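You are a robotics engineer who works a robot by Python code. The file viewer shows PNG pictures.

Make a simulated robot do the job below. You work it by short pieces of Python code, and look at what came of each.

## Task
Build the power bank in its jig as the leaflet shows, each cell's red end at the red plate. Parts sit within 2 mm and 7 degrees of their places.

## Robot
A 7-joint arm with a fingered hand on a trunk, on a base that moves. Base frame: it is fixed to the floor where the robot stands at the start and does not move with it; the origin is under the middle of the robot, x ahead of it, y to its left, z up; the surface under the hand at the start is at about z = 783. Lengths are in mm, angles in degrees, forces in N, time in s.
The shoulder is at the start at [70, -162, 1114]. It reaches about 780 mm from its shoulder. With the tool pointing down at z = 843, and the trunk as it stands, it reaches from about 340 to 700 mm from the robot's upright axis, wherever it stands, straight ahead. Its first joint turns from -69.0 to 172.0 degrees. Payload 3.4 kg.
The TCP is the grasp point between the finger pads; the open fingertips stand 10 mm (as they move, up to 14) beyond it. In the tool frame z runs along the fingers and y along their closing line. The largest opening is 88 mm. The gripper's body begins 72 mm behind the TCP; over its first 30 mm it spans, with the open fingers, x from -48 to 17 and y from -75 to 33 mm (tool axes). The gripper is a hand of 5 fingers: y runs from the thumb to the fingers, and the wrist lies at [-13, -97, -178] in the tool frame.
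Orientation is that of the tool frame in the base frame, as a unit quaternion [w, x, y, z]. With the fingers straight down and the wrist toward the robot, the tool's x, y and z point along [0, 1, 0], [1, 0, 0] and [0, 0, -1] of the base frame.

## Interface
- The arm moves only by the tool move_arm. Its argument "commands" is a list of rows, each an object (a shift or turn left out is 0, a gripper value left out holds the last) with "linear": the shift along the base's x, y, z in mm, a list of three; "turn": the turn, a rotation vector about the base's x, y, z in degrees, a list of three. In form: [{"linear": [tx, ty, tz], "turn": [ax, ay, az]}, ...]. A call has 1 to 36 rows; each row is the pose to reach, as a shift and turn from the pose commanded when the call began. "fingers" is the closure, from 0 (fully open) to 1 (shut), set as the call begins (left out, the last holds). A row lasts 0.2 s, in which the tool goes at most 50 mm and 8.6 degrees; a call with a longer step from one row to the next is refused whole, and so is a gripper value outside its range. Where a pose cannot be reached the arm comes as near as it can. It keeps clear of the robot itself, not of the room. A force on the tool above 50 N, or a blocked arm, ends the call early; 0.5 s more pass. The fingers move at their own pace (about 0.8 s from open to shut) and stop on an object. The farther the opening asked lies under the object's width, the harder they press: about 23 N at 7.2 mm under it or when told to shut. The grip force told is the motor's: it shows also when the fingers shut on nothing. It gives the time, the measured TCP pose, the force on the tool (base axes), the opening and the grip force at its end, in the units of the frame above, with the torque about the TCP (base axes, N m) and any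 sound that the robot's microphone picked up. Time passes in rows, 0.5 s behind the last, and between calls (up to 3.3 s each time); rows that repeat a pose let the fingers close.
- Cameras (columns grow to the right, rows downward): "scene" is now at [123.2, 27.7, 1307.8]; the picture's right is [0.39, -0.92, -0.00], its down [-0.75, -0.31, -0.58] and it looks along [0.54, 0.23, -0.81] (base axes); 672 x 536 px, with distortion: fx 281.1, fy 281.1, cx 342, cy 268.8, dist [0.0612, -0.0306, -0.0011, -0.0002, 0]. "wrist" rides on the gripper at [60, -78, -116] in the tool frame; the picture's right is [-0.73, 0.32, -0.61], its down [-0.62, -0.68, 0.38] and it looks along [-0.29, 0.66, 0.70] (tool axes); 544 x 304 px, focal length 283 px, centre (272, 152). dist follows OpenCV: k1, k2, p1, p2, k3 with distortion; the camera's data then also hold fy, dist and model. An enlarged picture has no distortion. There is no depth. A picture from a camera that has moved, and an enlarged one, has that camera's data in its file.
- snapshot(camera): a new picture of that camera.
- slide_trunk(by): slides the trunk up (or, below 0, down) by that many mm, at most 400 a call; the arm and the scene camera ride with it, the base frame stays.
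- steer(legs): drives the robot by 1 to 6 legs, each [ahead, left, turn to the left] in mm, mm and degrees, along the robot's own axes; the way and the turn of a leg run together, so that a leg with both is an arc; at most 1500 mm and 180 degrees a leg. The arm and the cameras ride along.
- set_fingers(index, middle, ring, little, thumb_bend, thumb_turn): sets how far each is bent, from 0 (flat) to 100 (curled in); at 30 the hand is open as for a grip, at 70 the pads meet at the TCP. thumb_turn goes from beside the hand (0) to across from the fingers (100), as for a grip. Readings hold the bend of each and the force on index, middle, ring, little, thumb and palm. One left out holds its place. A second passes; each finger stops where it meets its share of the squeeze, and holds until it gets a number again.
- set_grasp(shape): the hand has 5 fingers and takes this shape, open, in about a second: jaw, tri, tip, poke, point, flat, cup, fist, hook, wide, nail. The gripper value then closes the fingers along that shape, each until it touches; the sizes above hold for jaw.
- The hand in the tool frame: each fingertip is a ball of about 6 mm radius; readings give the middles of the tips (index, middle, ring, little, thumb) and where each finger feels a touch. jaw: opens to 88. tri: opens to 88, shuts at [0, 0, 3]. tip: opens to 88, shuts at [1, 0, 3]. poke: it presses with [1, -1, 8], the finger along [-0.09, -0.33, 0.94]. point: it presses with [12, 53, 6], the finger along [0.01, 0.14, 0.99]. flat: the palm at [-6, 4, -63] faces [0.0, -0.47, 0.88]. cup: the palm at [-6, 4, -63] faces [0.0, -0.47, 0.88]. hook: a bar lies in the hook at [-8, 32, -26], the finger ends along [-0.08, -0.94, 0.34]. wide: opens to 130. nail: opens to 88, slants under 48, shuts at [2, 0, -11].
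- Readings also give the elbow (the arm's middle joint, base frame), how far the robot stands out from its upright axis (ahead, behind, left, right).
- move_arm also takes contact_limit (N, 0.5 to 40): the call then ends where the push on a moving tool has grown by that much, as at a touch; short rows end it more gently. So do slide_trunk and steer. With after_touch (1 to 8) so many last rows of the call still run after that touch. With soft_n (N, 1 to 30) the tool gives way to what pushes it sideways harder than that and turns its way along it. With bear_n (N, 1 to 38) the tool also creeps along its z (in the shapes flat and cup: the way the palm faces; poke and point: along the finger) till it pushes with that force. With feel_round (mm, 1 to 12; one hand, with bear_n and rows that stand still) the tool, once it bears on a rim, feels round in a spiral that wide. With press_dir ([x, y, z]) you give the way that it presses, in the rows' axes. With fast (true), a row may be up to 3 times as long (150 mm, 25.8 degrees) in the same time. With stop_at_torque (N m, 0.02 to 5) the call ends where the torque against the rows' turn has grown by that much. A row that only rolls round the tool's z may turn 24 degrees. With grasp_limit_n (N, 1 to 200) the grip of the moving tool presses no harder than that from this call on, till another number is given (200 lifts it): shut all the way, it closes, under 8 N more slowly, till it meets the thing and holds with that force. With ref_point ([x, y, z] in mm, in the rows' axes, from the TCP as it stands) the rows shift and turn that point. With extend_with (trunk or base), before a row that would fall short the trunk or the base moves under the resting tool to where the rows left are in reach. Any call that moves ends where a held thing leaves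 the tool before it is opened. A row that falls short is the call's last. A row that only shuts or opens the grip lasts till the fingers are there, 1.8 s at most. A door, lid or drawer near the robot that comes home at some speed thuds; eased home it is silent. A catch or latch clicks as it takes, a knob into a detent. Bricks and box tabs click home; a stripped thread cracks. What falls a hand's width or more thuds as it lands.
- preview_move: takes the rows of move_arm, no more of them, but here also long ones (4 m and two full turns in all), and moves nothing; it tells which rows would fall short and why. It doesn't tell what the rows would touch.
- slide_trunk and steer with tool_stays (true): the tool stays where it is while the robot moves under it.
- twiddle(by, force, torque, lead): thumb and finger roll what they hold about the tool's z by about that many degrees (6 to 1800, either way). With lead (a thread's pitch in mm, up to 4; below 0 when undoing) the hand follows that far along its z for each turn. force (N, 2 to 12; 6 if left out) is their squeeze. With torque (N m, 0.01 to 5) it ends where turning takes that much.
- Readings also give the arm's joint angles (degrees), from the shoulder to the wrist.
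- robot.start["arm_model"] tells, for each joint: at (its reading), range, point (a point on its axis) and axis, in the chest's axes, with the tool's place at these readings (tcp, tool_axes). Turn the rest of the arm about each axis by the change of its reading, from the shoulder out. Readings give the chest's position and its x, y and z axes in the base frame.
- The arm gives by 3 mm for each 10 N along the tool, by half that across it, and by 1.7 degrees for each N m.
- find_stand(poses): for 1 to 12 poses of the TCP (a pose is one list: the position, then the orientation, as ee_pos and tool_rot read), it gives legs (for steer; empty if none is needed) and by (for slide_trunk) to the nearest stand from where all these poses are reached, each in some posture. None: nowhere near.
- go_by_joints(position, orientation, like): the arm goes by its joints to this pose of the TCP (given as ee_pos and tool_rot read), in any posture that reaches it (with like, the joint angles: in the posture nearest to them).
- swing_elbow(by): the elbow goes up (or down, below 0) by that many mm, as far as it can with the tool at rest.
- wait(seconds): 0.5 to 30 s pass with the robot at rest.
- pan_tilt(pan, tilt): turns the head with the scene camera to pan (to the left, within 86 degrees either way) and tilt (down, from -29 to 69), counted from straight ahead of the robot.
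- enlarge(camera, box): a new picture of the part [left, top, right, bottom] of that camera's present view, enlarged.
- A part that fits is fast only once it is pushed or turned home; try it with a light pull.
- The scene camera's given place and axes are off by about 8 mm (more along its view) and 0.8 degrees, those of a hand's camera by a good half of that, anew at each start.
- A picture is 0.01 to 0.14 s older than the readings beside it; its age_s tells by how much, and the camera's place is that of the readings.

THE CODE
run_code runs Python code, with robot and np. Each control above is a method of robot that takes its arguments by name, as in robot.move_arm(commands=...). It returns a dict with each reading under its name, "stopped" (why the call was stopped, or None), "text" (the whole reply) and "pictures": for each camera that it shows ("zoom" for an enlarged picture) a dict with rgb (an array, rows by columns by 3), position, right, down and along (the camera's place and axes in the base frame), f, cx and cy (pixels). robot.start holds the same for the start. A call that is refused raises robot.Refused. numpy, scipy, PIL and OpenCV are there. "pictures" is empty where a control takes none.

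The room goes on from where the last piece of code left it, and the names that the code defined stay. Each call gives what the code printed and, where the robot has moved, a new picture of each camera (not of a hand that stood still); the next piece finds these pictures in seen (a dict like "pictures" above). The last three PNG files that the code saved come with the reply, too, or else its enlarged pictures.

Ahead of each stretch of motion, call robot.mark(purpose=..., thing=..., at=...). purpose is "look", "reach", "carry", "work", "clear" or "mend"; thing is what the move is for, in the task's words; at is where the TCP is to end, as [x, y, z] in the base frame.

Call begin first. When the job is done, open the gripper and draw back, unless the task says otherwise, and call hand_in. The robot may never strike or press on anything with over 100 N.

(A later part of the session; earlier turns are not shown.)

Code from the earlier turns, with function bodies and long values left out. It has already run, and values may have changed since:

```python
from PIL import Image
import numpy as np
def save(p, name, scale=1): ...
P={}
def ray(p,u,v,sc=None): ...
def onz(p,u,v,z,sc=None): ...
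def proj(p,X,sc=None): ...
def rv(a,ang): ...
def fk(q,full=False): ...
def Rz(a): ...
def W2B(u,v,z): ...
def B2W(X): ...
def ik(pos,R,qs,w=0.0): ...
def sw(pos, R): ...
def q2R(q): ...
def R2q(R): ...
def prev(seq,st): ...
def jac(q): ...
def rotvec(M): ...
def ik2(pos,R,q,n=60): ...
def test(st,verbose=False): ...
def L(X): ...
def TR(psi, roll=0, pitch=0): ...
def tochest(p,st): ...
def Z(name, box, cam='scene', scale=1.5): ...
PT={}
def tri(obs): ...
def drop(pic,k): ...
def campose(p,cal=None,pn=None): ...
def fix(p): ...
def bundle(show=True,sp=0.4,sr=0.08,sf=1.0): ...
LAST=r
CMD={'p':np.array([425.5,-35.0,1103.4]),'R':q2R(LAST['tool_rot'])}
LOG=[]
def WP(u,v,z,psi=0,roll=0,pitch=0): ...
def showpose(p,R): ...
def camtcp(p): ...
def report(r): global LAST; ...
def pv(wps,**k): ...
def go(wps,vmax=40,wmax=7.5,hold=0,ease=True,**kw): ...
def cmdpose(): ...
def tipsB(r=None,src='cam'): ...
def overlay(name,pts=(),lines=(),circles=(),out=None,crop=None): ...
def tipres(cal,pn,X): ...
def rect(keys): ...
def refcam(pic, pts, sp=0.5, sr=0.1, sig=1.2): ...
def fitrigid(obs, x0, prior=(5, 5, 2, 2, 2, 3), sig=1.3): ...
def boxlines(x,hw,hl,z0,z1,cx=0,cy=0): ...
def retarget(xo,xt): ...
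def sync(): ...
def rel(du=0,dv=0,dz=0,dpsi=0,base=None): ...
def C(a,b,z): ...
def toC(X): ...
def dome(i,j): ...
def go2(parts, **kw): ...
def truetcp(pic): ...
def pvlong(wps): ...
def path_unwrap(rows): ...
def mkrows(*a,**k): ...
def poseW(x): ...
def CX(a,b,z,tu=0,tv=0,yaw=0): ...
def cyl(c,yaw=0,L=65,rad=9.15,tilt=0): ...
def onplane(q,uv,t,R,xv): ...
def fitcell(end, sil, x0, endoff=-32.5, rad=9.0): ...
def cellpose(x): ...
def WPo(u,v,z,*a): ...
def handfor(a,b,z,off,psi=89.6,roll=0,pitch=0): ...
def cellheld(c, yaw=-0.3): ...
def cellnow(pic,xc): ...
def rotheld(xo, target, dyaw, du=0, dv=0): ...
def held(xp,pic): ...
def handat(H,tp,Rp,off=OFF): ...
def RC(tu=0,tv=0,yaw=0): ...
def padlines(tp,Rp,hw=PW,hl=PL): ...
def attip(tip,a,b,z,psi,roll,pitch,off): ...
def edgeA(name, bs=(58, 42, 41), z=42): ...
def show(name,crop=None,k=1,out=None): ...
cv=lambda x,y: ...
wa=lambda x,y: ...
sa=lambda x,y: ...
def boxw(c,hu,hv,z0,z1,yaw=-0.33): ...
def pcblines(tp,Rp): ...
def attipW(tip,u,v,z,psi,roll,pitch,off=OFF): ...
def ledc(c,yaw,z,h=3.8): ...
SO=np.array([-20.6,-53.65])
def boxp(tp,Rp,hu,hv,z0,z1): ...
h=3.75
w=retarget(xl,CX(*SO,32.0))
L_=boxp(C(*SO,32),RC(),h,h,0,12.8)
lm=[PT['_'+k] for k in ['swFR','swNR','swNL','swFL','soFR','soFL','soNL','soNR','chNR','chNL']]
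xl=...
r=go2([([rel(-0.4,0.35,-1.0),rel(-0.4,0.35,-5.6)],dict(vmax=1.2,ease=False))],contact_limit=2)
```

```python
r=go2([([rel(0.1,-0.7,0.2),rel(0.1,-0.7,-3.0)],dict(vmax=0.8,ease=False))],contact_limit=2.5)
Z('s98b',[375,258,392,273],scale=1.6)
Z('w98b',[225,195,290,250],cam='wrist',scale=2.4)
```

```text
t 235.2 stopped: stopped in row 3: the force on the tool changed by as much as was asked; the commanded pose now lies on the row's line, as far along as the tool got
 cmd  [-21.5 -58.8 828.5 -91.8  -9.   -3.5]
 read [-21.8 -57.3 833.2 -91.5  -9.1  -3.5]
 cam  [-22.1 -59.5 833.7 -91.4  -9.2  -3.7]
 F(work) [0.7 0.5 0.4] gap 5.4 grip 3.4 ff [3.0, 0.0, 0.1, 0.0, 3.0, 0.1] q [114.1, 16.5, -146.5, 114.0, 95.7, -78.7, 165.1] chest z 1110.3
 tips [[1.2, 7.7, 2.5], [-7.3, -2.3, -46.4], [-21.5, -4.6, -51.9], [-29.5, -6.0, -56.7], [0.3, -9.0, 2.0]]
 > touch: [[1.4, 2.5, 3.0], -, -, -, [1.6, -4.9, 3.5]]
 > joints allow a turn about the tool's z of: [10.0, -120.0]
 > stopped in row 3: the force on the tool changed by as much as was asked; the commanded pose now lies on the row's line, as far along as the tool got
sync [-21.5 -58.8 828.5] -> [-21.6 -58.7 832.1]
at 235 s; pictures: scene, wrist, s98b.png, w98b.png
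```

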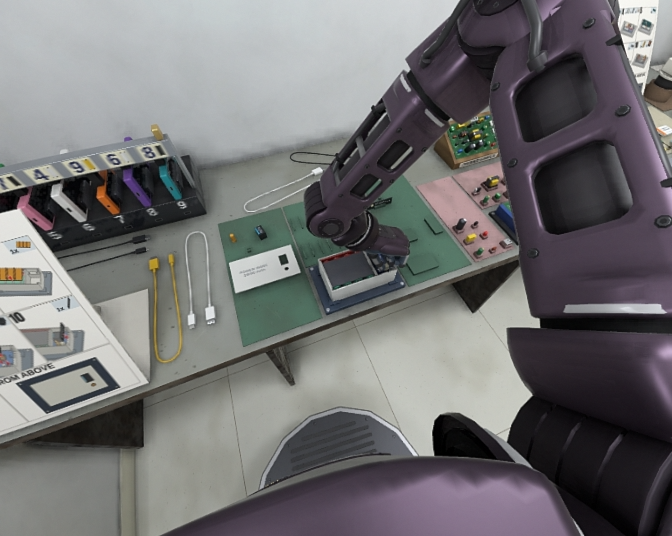

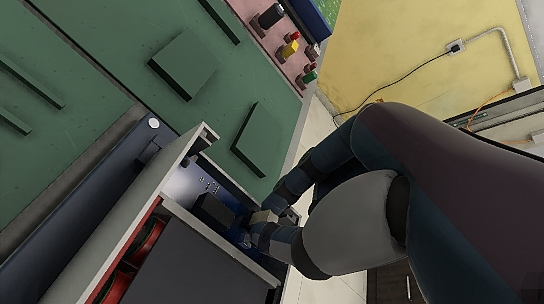

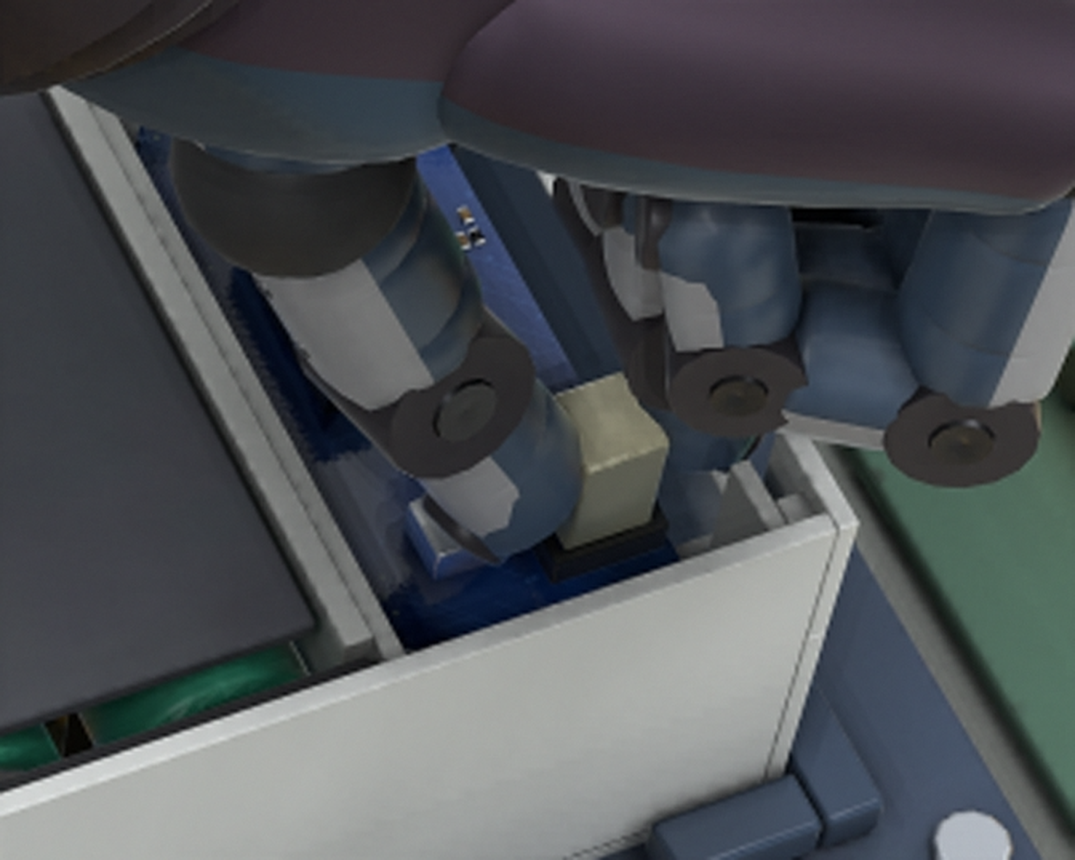

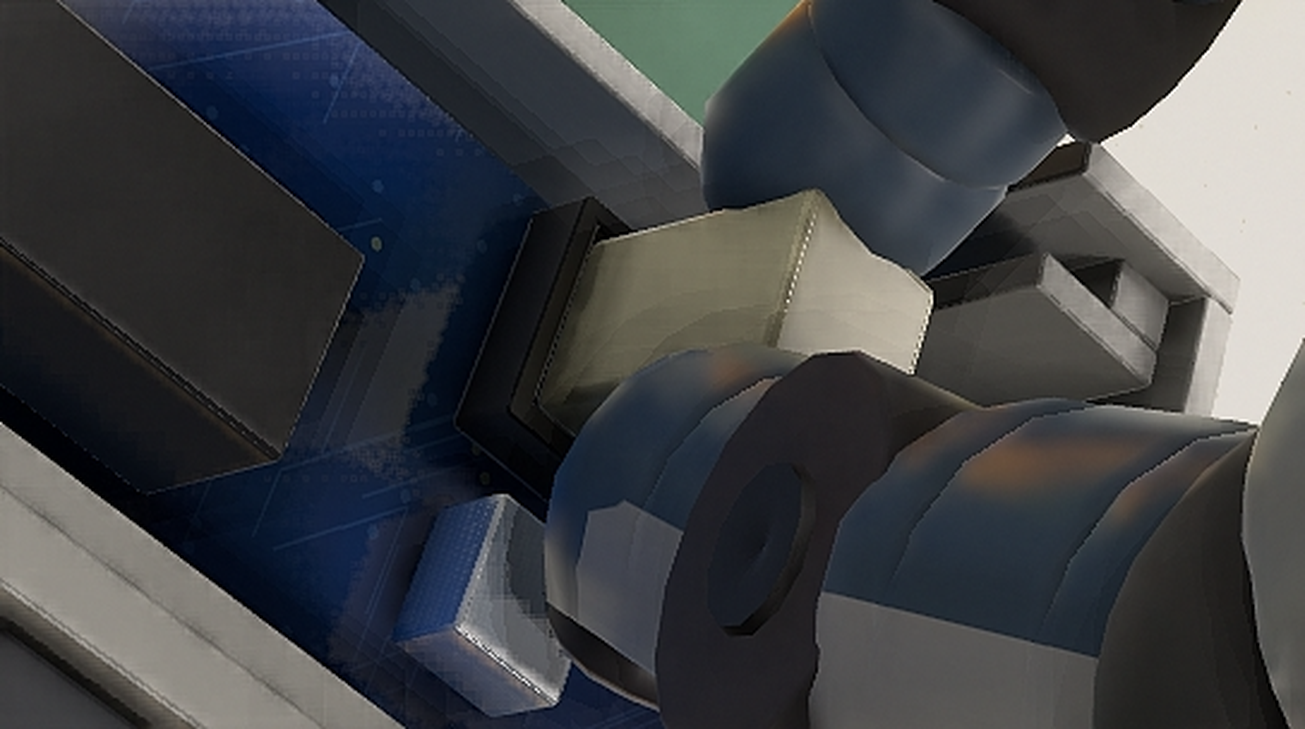

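```python
def boost(name,out,g=0.5,k=1,crop=None):
    p=P[name]; s=p['scale']; im=Image.fromarray((255*(p['rgb']/255.)**g).astype(np.uint8)); im=im.resize((int(im.size[0]*s*k),int(im.size[1]*s*k)),Image.LANCZOS)
    if crop: im=im.crop([int(c*k) for c in crop])
    im.save(out+'.png')
boost('w98b','b1',0.5,3,[430,170,720,500]); boost('s98b','b2',0.5,5,[510,430,710,610]); boost('s95b','b3',0.5,5,[510,430,710,610])
```

```text
at 235 s; pictures: b1.png, b2.png, b3.png
```

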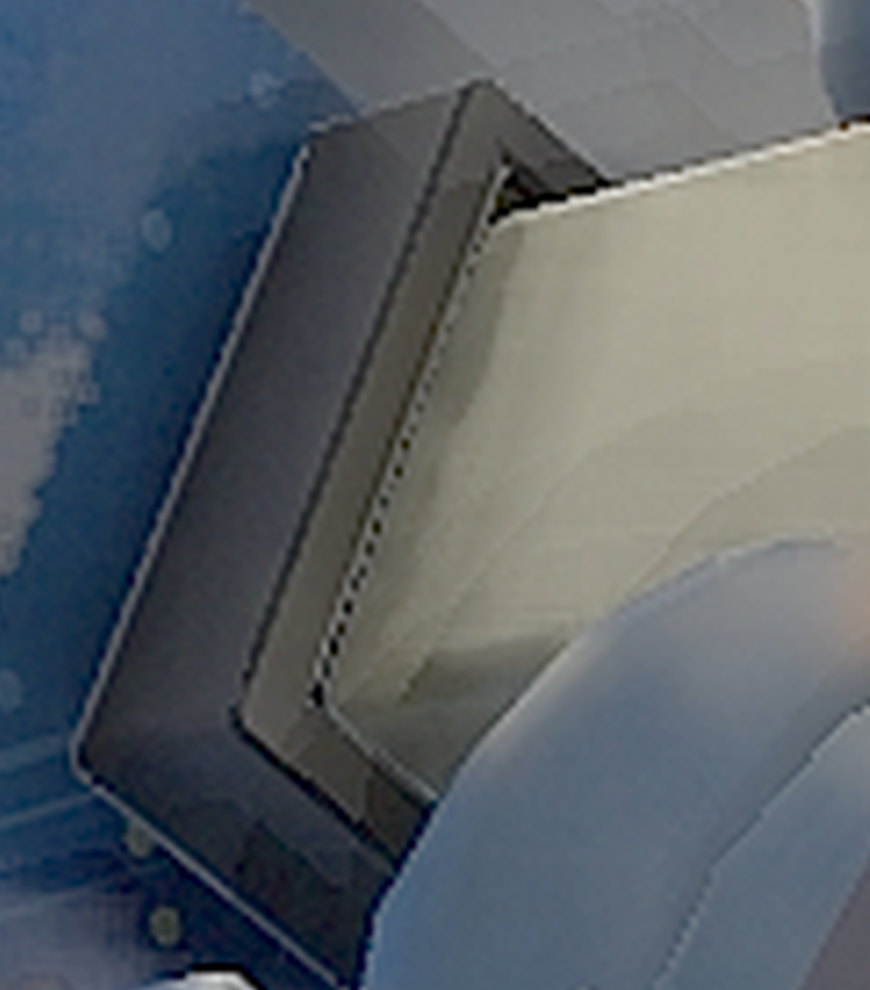

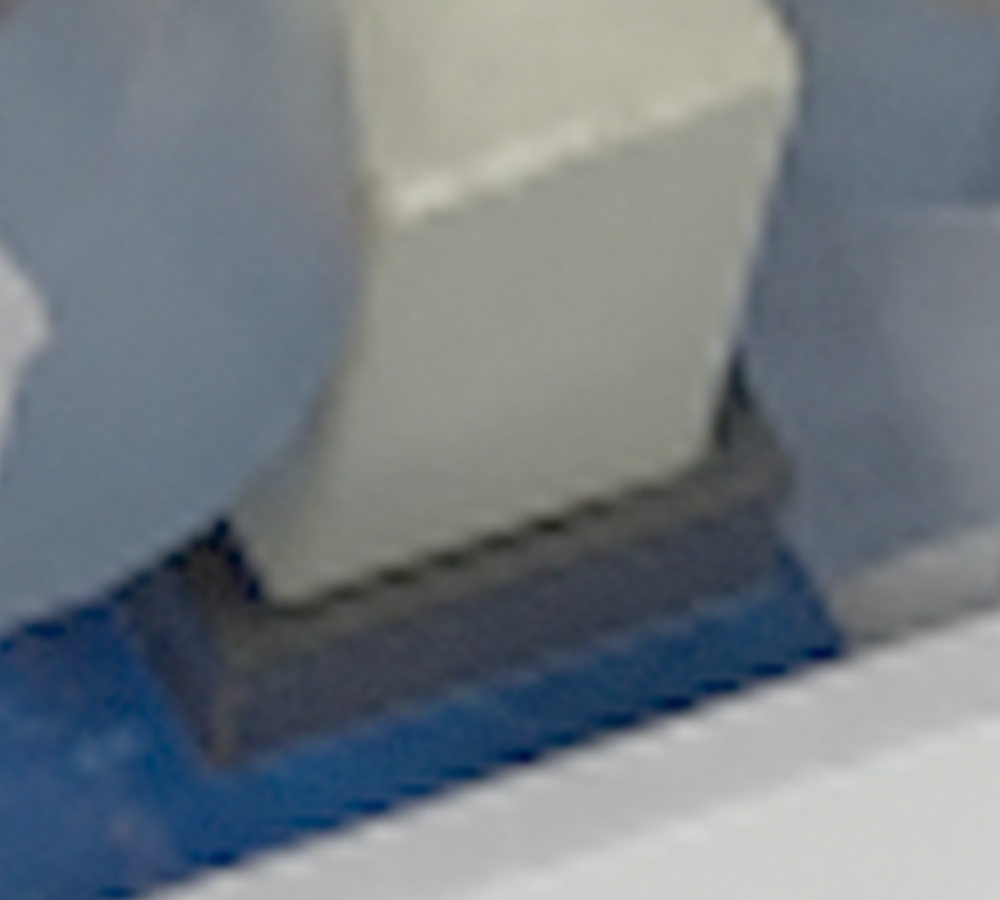

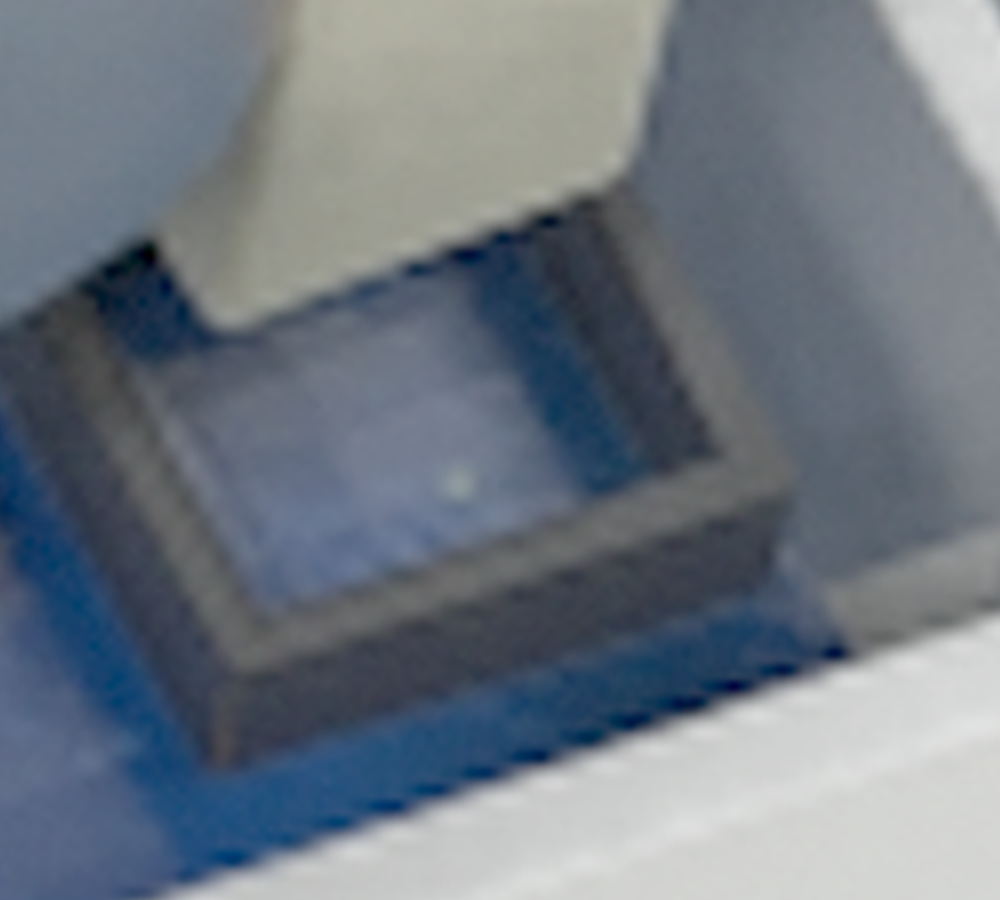

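```python
r=go2([([rel(-0.3,-0.6,0.8)],dict(vmax=1,ease=False,hold=1)),([rel(-0.3,-0.6,-4.0)],dict(vmax=0.8,ease=False))],contact_limit=3)
Z('s99b',[375,258,392,273],scale=1.6)
Z('w99b',[225,195,290,250],cam='wrist',scale=2.4)
```

```text
t 237.2 stopped: stopped in row 8: the force on the tool changed by as much as was asked; the commanded pose now lies on the row's line, as far along as the tool got
 cmd  [-21.9 -59.3 828.1 -91.8  -9.   -3.5]
 read [-21.7 -59.2 832.7 -91.4  -9.   -3.5]
 cam  [-22.3 -60.  832.6 -91.4  -9.   -3.7]
 F(work) [-0.4 -0.3  2.2] gap 3.6 grip 4.2 ff [2.9, 0.0, 0.0, 0.0, 5.3, 0.0] q [114.0, 16.5, -146.5, 114.1, 95.5, -78.7, 165.2] chest z 1110.4
 tips [[1.0, 8.0, 3.9], [-7.3, -2.3, -46.4], [-21.5, -4.6, -51.9], [-29.5, -6.0, -56.7], [0.3, -9.0, 2.0]]
 > touch: [[0.9, 4.3, 3.5], -, -, -, [2.0, -7.3, 6.7]]
 > joints allow a turn about the tool's z of: [10.0, -120.0]
 > stopped in row 8: the force on the tool changed by as much as was asked; the commanded pose now lies on the row's line, as far along as the tool got
sync [-21.9 -59.3 828.1] -> [-21.7 -59.6 832.2]
at 237 s; pictures: scene, wrist, s99b.png, w99b.png
```

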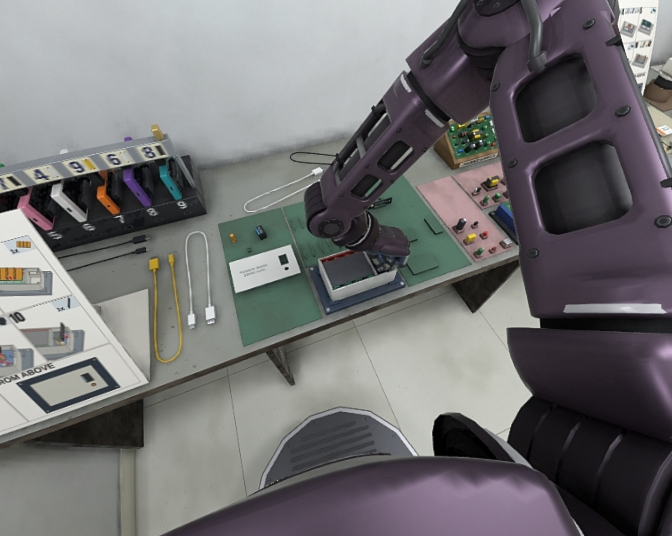

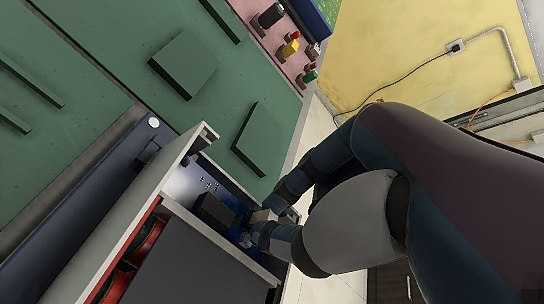

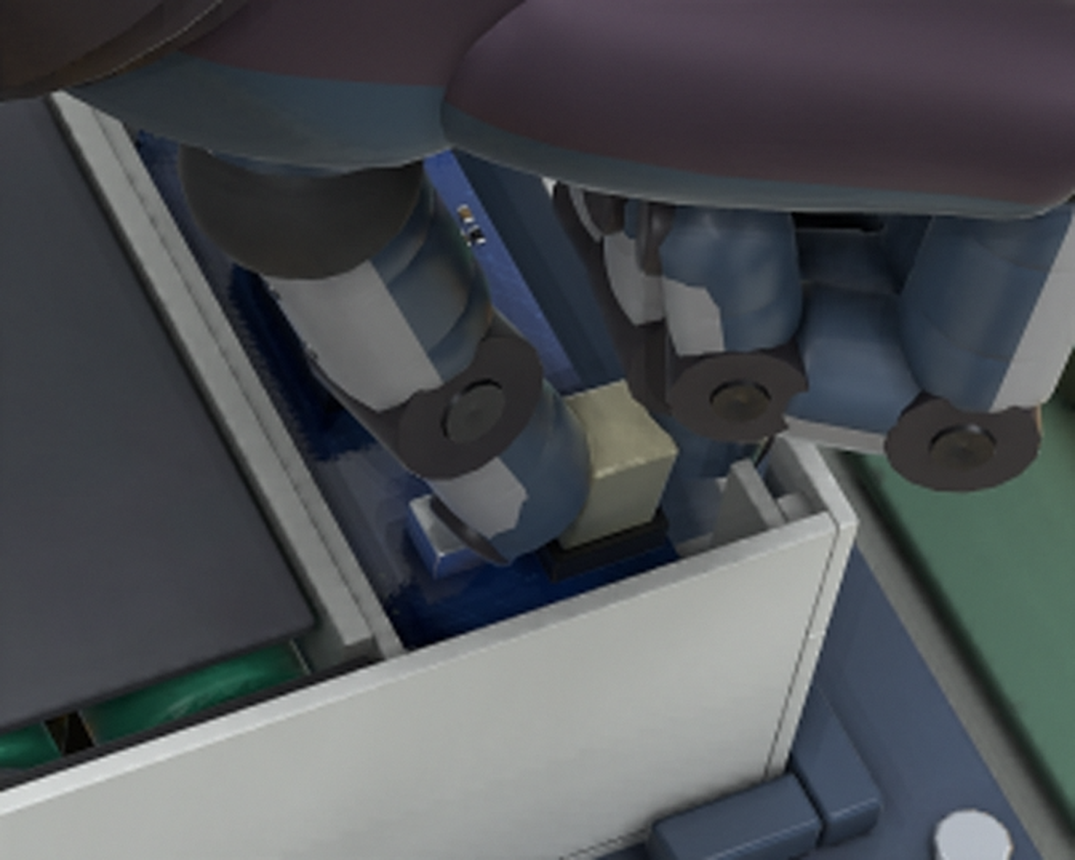

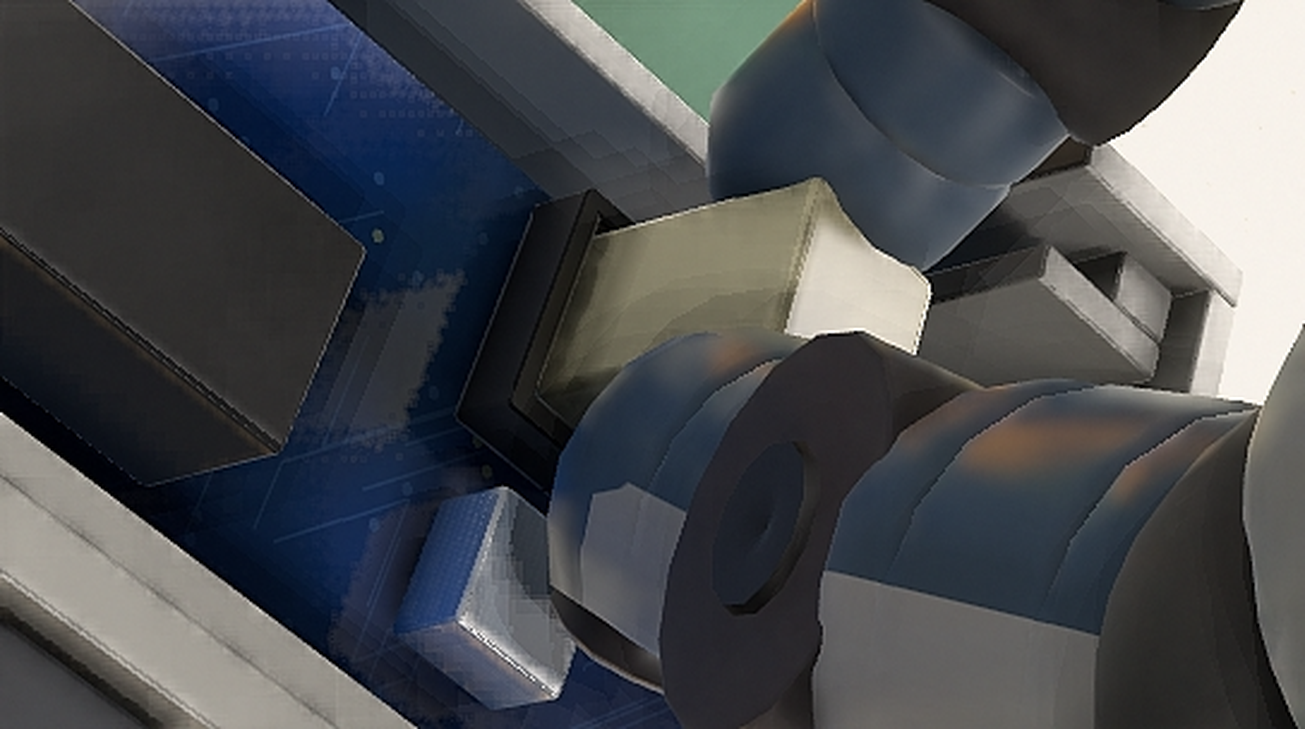

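```python
robot.mark(purpose='clear',thing='LED block',at=[float(x) for x in CMD['p']+np.array([0,0,1])])
r=go([rel(0,0.4,0.8)],hold=2,fingers=0.85)
Z('s100b',[375,258,392,273],scale=1.6)
Z('w100b',[225,195,290,250],cam='wrist',scale=2.4)
L_=boxp(C(*SO,26.9),RC(),h,h,0,12.8)
refcam('s100b',{'_swFL':(410,503),'_swNL':(439,558),'_soNL':(558,562),'_soNR':(669,524)},sig=1.5)
overlay('s100b',pts=lm,lines=L_)
```

```text
t 239.1 stopped: None
 cmd  [-21.7 -59.2 833.  -91.8  -9.   -3.5]
 read [-22.  -59.8 833.2 -91.4  -9.1  -3.5]
 cam  [-22.6 -60.5 833.1 -91.4  -9.1  -3.8]
 F(work) [1.  0.2 1. ] gap 14.5 grip 0.0 ff [0.1, 0.1, 0.0, 0.1, 0.1, 0.0] q [114.2, 16.6, -146.5, 114.2, 95.5, -78.7, 165.2] chest z 1110.4
 tips [[0.1, 12.4, 2.8], [-7.5, -3.0, -40.3], [-20.3, -5.9, -47.6], [-29.9, -6.3, -52.0], [-0.1, -13.0, 2.4]]
 > mean force: [-0.2, -0.2, 0.28]
 > joints allow a turn about the tool's z of: [10.0, -120.0]
refcam ('scene', 140) [ 0.12 -0.17  0.1  -0.06 -0.06 -0.02] before [  3.4 -12.1   3.6 -13.9   3.  -11.5   2.7 -11. ] after [ 0.2 -0.   0.4 -1.8 -0.1  0.6 -0.5  1. ]
at 239 s; pictures: scene, wrist, w100b.png, s100b.png
```

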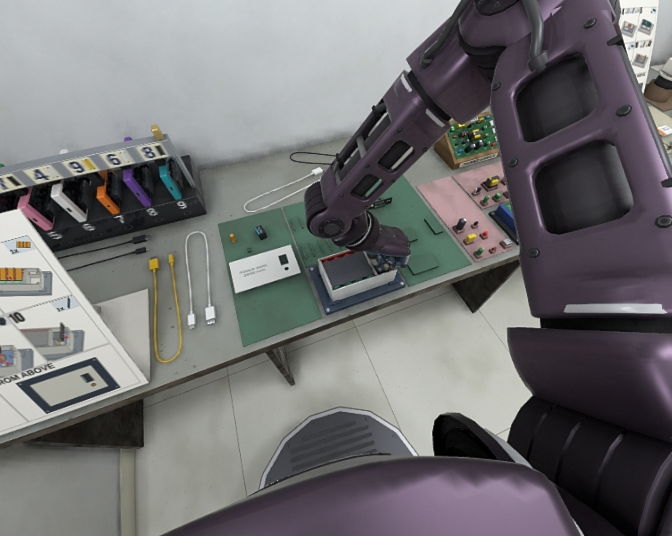

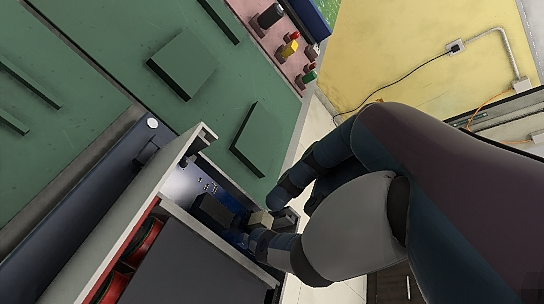

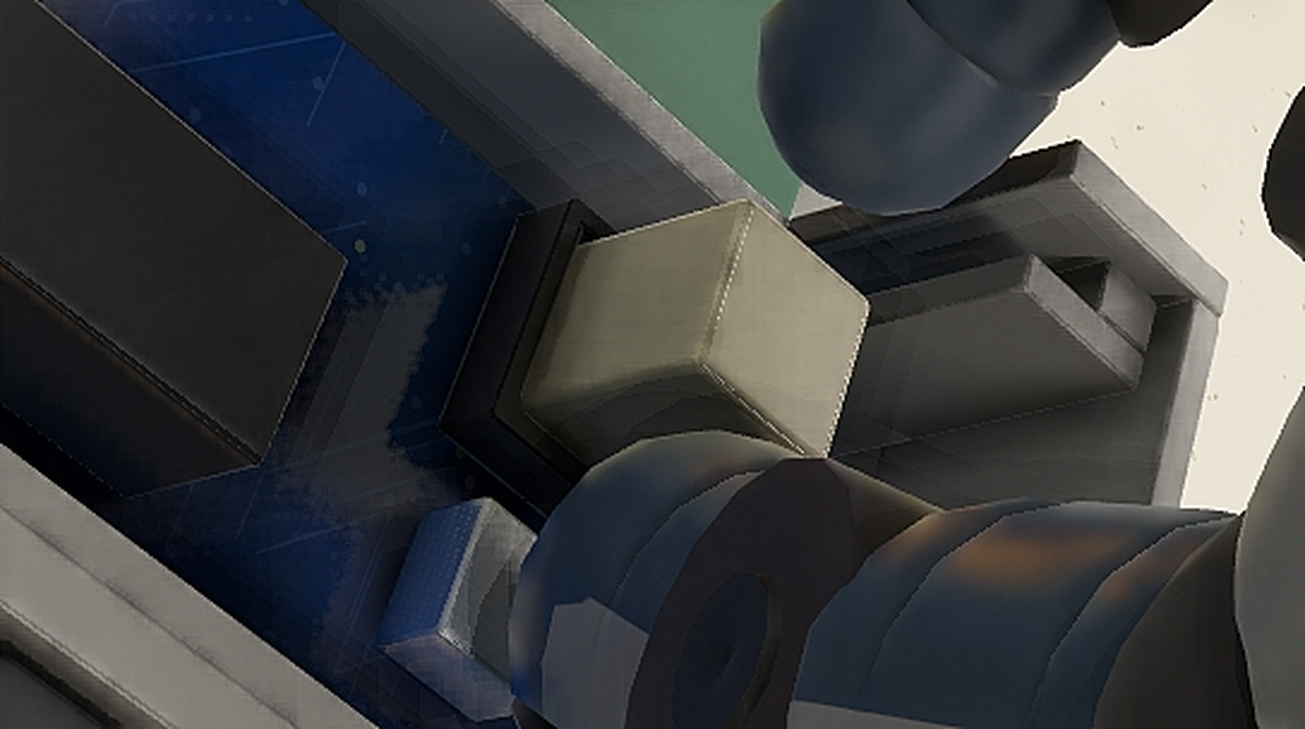

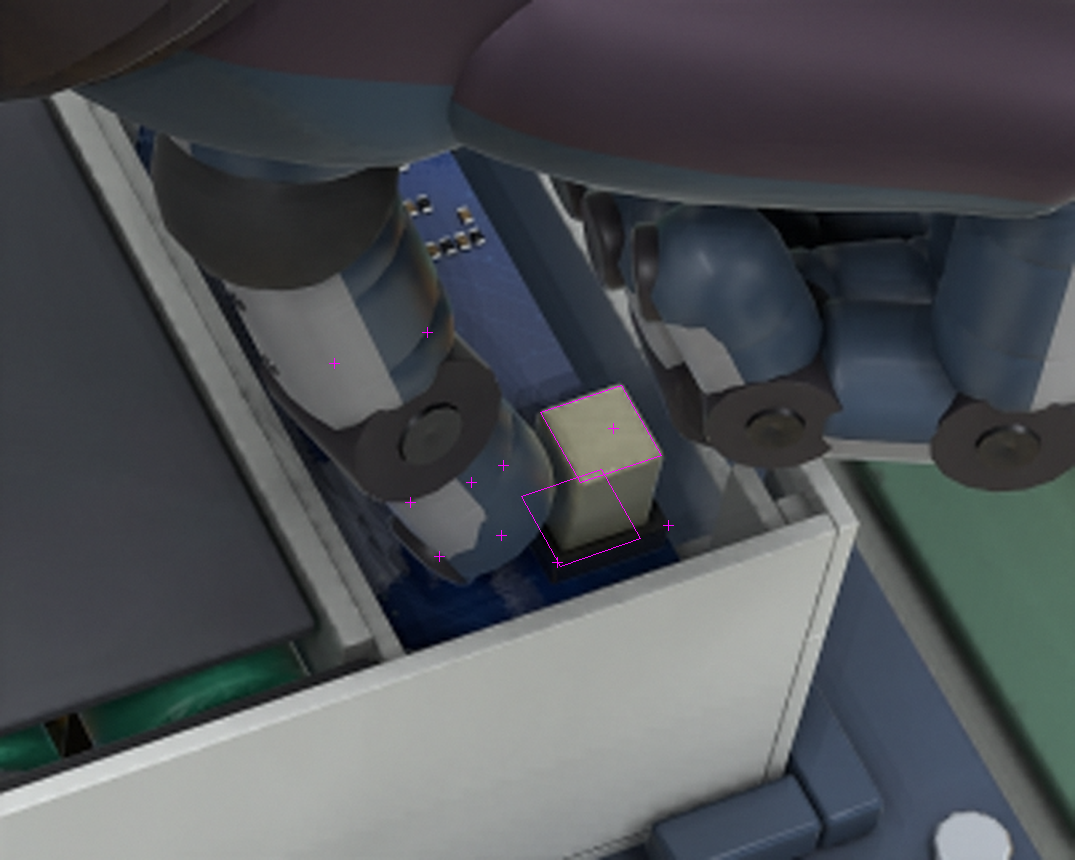

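```python
robot.mark(purpose='work',thing='LED block',at=[float(x) for x in CMD['p']+np.array([0,0,5.5])])
r=go([rel(1.4,0.8,10)],vmax=10)
r=go([rel(0,0,0)],fingers=1.0)
t,R=LOG[-1]['cam']; print(toC(t+R@np.array([0.6,-0.5,8.6])))
r=go([rel(0,0,-8)],vmax=1.6,ease=False,contact_limit=7)
if r['stopped']: sync()
Z('s101b',[375,258,392,273],scale=1.6)
```

```text
t 239.8 stopped: None
 cmd  [-20.3 -58.4 843.  -91.8  -9.   -3.5]
 read [-19.8 -57.7 843.  -91.6  -9.   -3.5]
 cam  [-19.3 -59.3 842.8 -91.5  -9.1  -3.7]
 F(work) [ 0.4 -0.3  0.2] gap 14.9 grip 0.1 ff [0.0, 0.1, 0.0, 0.0, 0.1, 0.0] q [115.5, 16.9, -145.9, 114.2, 96.6, -79.6, 164.1] chest z 1110.4
 tips [[0.1, 12.4, 2.8], [-7.6, -2.7, -39.7], [-20.3, -5.9, -47.6], [-29.9, -6.3, -52.0], [-0.1, -13.0, 2.4]]
 > joints allow a turn about the tool's z of: [10.0, -120.0]
t 241.1 stopped: None
 cmd  [-20.3 -58.4 843.  -91.8  -9.   -3.5]
 read [-19.9 -57.6 842.8 -91.4  -9.1  -3.5]
 cam  [-19.3 -59.1 842.6 -91.5  -9.1  -3.7]
 F(work) [ 0.   0.7 -0.4] gap 0.0 grip 3.6 ff [0.0, 0.1, 0.0, 0.1, 0.0, 0.0] q [115.5, 16.8, -145.9, 114.2, 96.6, -79.6, 164.1] chest z 1110.4
 tips [[0.6, 5.4, 3.4], [-8.2, -3.3, -41.7], [-21.9, -5.8, -47.7], [-29.9, -6.9, -53.0], [0.3, -3.9, 2.5]]
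 > mean force: [-0.04, 0.03, -0.28]
 > joints allow a turn about the tool's z of: [10.0, -120.0]
[-18.9 -53.7  43.1]
t 242.9 stopped: stopped in row 5: the force on the tool changed by as much as was asked; the commanded pose now lies on the row's line, as far along as the tool got
 cmd  [-20.3 -58.4 835.  -91.8  -9.   -3.5]
 read [-19.  -56.9 839.2 -91.4  -9.   -3.5]
 cam  [-19.6 -59.5 838.6 -91.4  -9.   -3.6]
 F(work) [-0.   1.2  2.8] gap 0.0 grip 3.0 ff [0.0, 0.0, 0.0, 0.0, 0.0, 0.1] q [114.8, 16.9, -146.1, 114.1, 96.1, -79.4, 164.4] chest z 1110.3
 tips [[1.1, 5.4, 2.5], [-7.7, -3.3, -44.8], [-21.1, -5.2, -51.3], [-30.9, -5.8, -56.0], [-0.1, -2.9, 2.4]]
 > joints allow a turn about the tool's z of: [10.0, -120.0]
 > stopped in row 5: the force on the tool changed by as much as was asked; the commanded pose now lies on the row's line, as far along as the tool got
sync [-20.3 -58.4 835. ] -> [-20.1 -58.5 838.1]
at 243 s; pictures: scene, wrist, s101b.png
```

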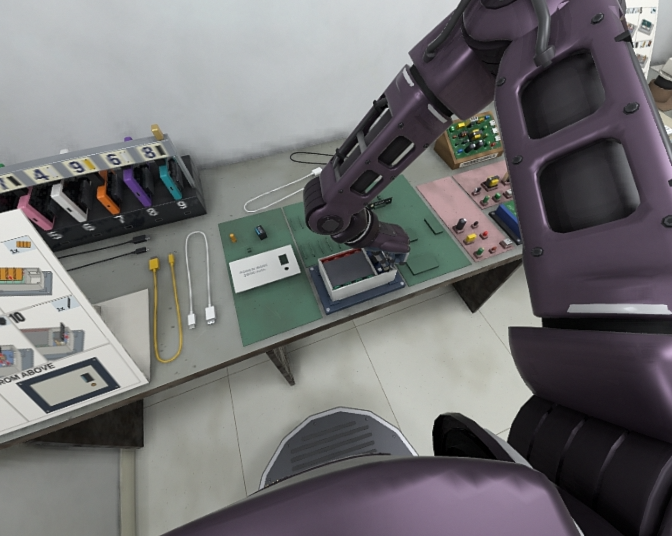

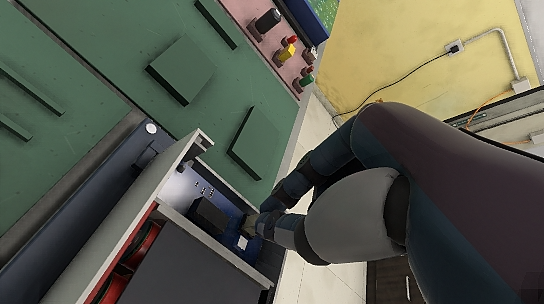

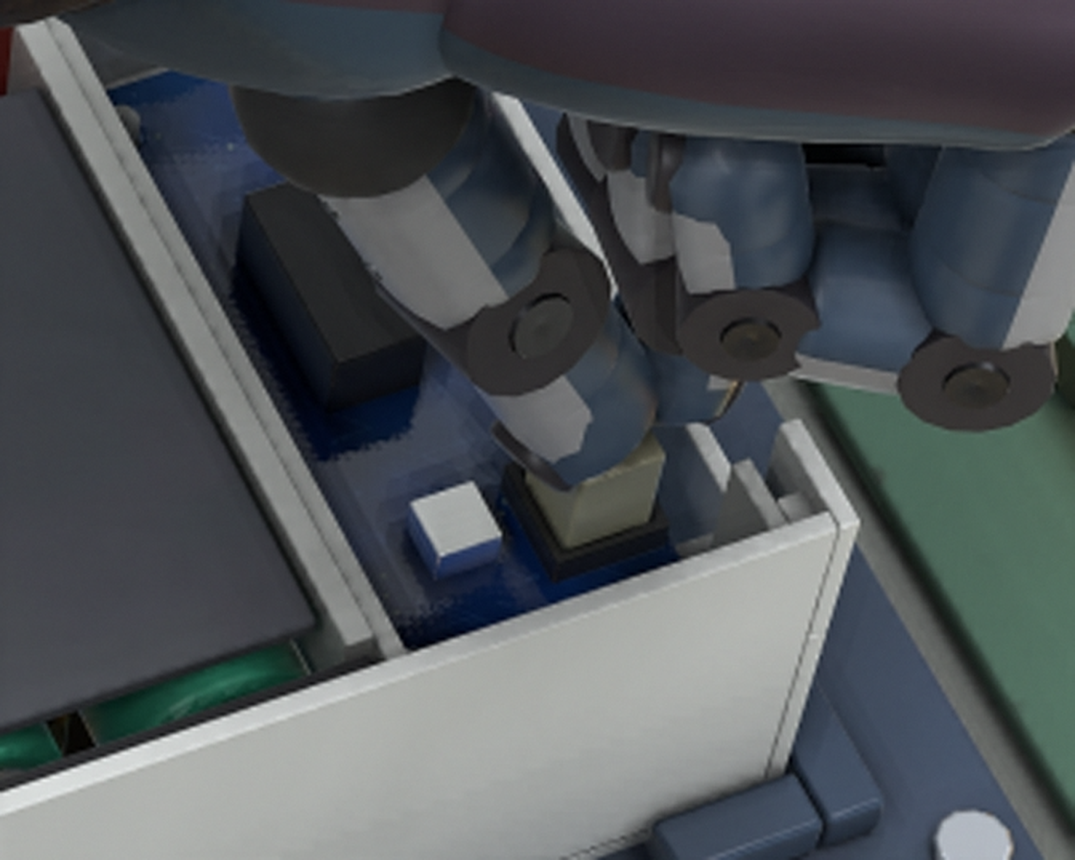

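```python
r=go([rel(0,0,-3.2)],vmax=1.1,ease=False,hold=2)
Z('s102b',[375,258,392,273],scale=1.6)
```

```text
t 244.0 stopped: None
 cmd  [-20.1 -58.5 834.9 -91.8  -9.   -3.5]
 read [-18.7 -56.4 838.7 -91.5  -9.   -3.8]
 cam  [-21.3 -58.3 839.2 -91.5  -9.   -3.7]
 F(work) [0.9 1.  9.2] gap 0.0 grip 3.6 ff [0.0, 0.1, 0.0, 0.1, 12.7, 0.0] q [114.6, 16.8, -146.0, 113.9, 96.0, -79.4, 164.5] chest z 1109.7
 tips [[1.4, 6.6, 3.7], [-7.7, -3.3, -44.8], [-21.1, -5.2, -51.3], [-30.9, -5.8, -56.0], [-0.9, -3.2, 2.0]]
 > mean force: [1.2, 0.45, 8.67]
 > touch: [-, -, -, -, [0.2, -1.9, 6.7]]
 > joints allow a turn about the tool's z of: [10.0, -120.0]
at 244 s; pictures: scene, wrist, s102b.png
```

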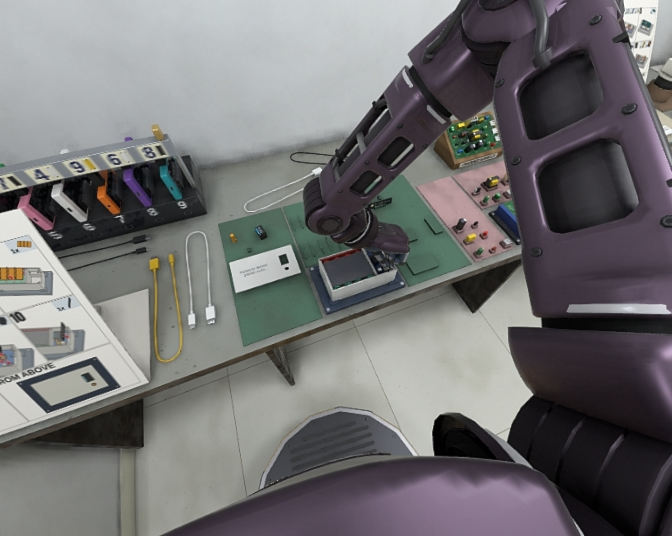

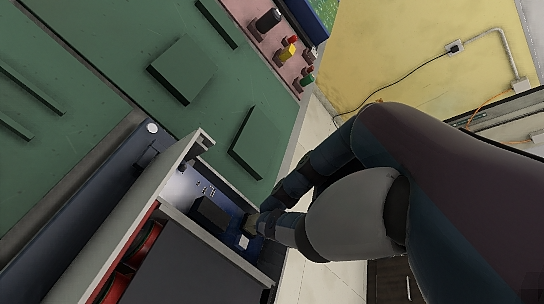

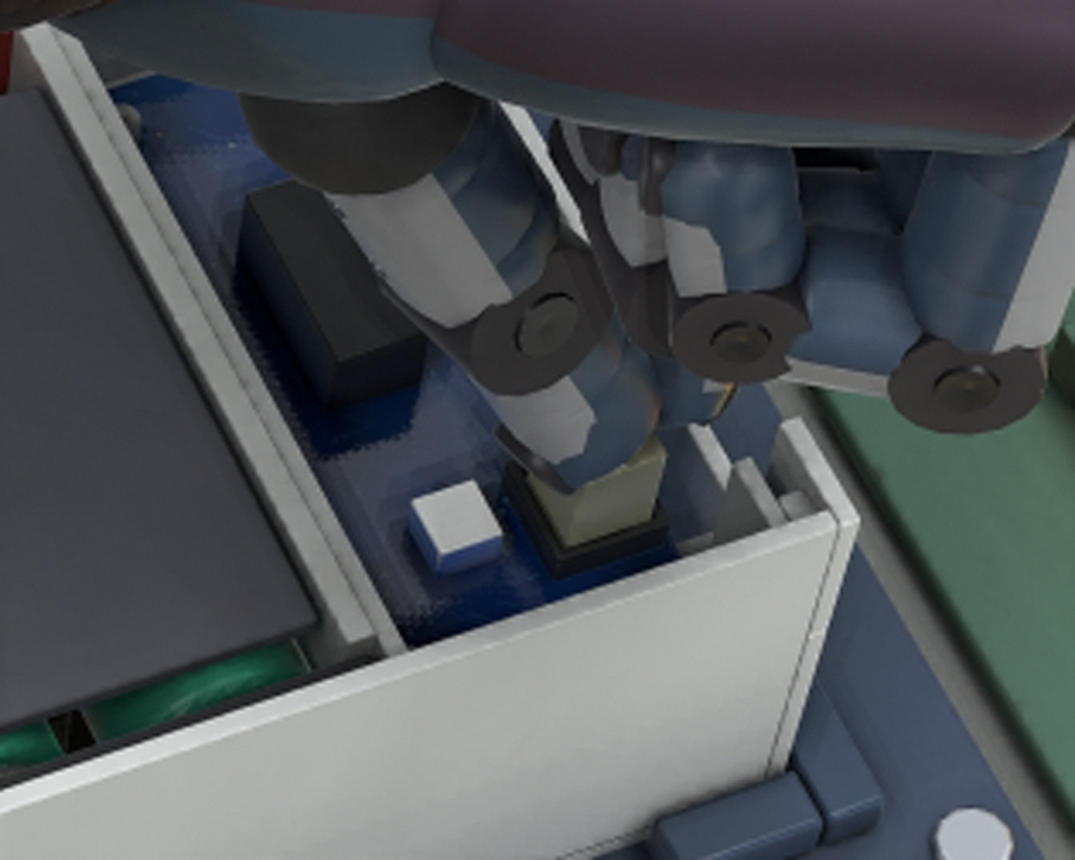

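```python
for k_ in ['lidH','wFL','wFR','wNR','wNL']: print(k_,B2W(PT[k_]))
DS=np.array([185.8,151.0,801.0]); DY=12.3
tipd=[0.2,-0.5,3.3]
robot.mark(purpose='reach',thing='display',at=[float(x) for x in W2B(DS[0],DS[1],800.3)])
wps=[rel(0,0,24),WPo(50,10,882,-55,-5,-3),WPo(140,110,862,-5,0,-2),attipW(tipd,DS[0]-4,DS[1]-3,826,DY,0,-2),attipW(tipd,DS[0],DS[1],812,DY,0,-2)]
pv(wps,wmax=8)
r=go2([([rel(0,0,6)],dict(vmax=6))]) if False else None
r=go(wps,wmax=8,fingers=0.6)
t,R=LOG[-1]['cam']
Z('w103a',[190,130,340,290],cam='wrist',scale=2.2)
overlay('w103a',lines=boxw(DS,12.8,7.75,782.1,801,DY),circles=[(t+R@np.array(LAST['fingertips'][i]),6) for i in (0,4)])
Z('s103a',[356,238,398,278],scale=1.8)
```

```text
lidH [ 70.1 123.2 792.3]
wFL [108.6 131.1 792.3]
wFR [108.2 114.3 792.3]
wNR [ 81.8 114.5 792.3]
wNL [ 82.1 131.3 792.3]
16 rows: every row is in reach
t 247.6 stopped: None
 cmd  [186.8 152.1 815.3  12.3  -0.   -2. ]
 read [187.5 153.3 813.6  12.3   0.2  -2.1]
 cam  [187.6 151.9 814.5  12.3   0.1  -2.2]
 F(work) [-0.1  0.5  0.4] gap 32.8 grip 0.1 ff [0.0, 0.1, 0.1, 0.0, 0.0, 0.0] q [92.1, 12.8, -119.0, 83.4, 51.5, -43.6, 77.9] chest z 1111.1
 tips [[1.0, 23.8, 4.8], [-6.5, -2.8, -39.5], [-21.1, -6.5, -46.2], [-30.7, -7.0, -52.2], [0.4, -23.8, 2.4]]
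 > joints allow a turn about the tool's z of: [90.0, -20.0]
at 248 s; pictures: scene, wrist, w103a.png, s103a.png
```

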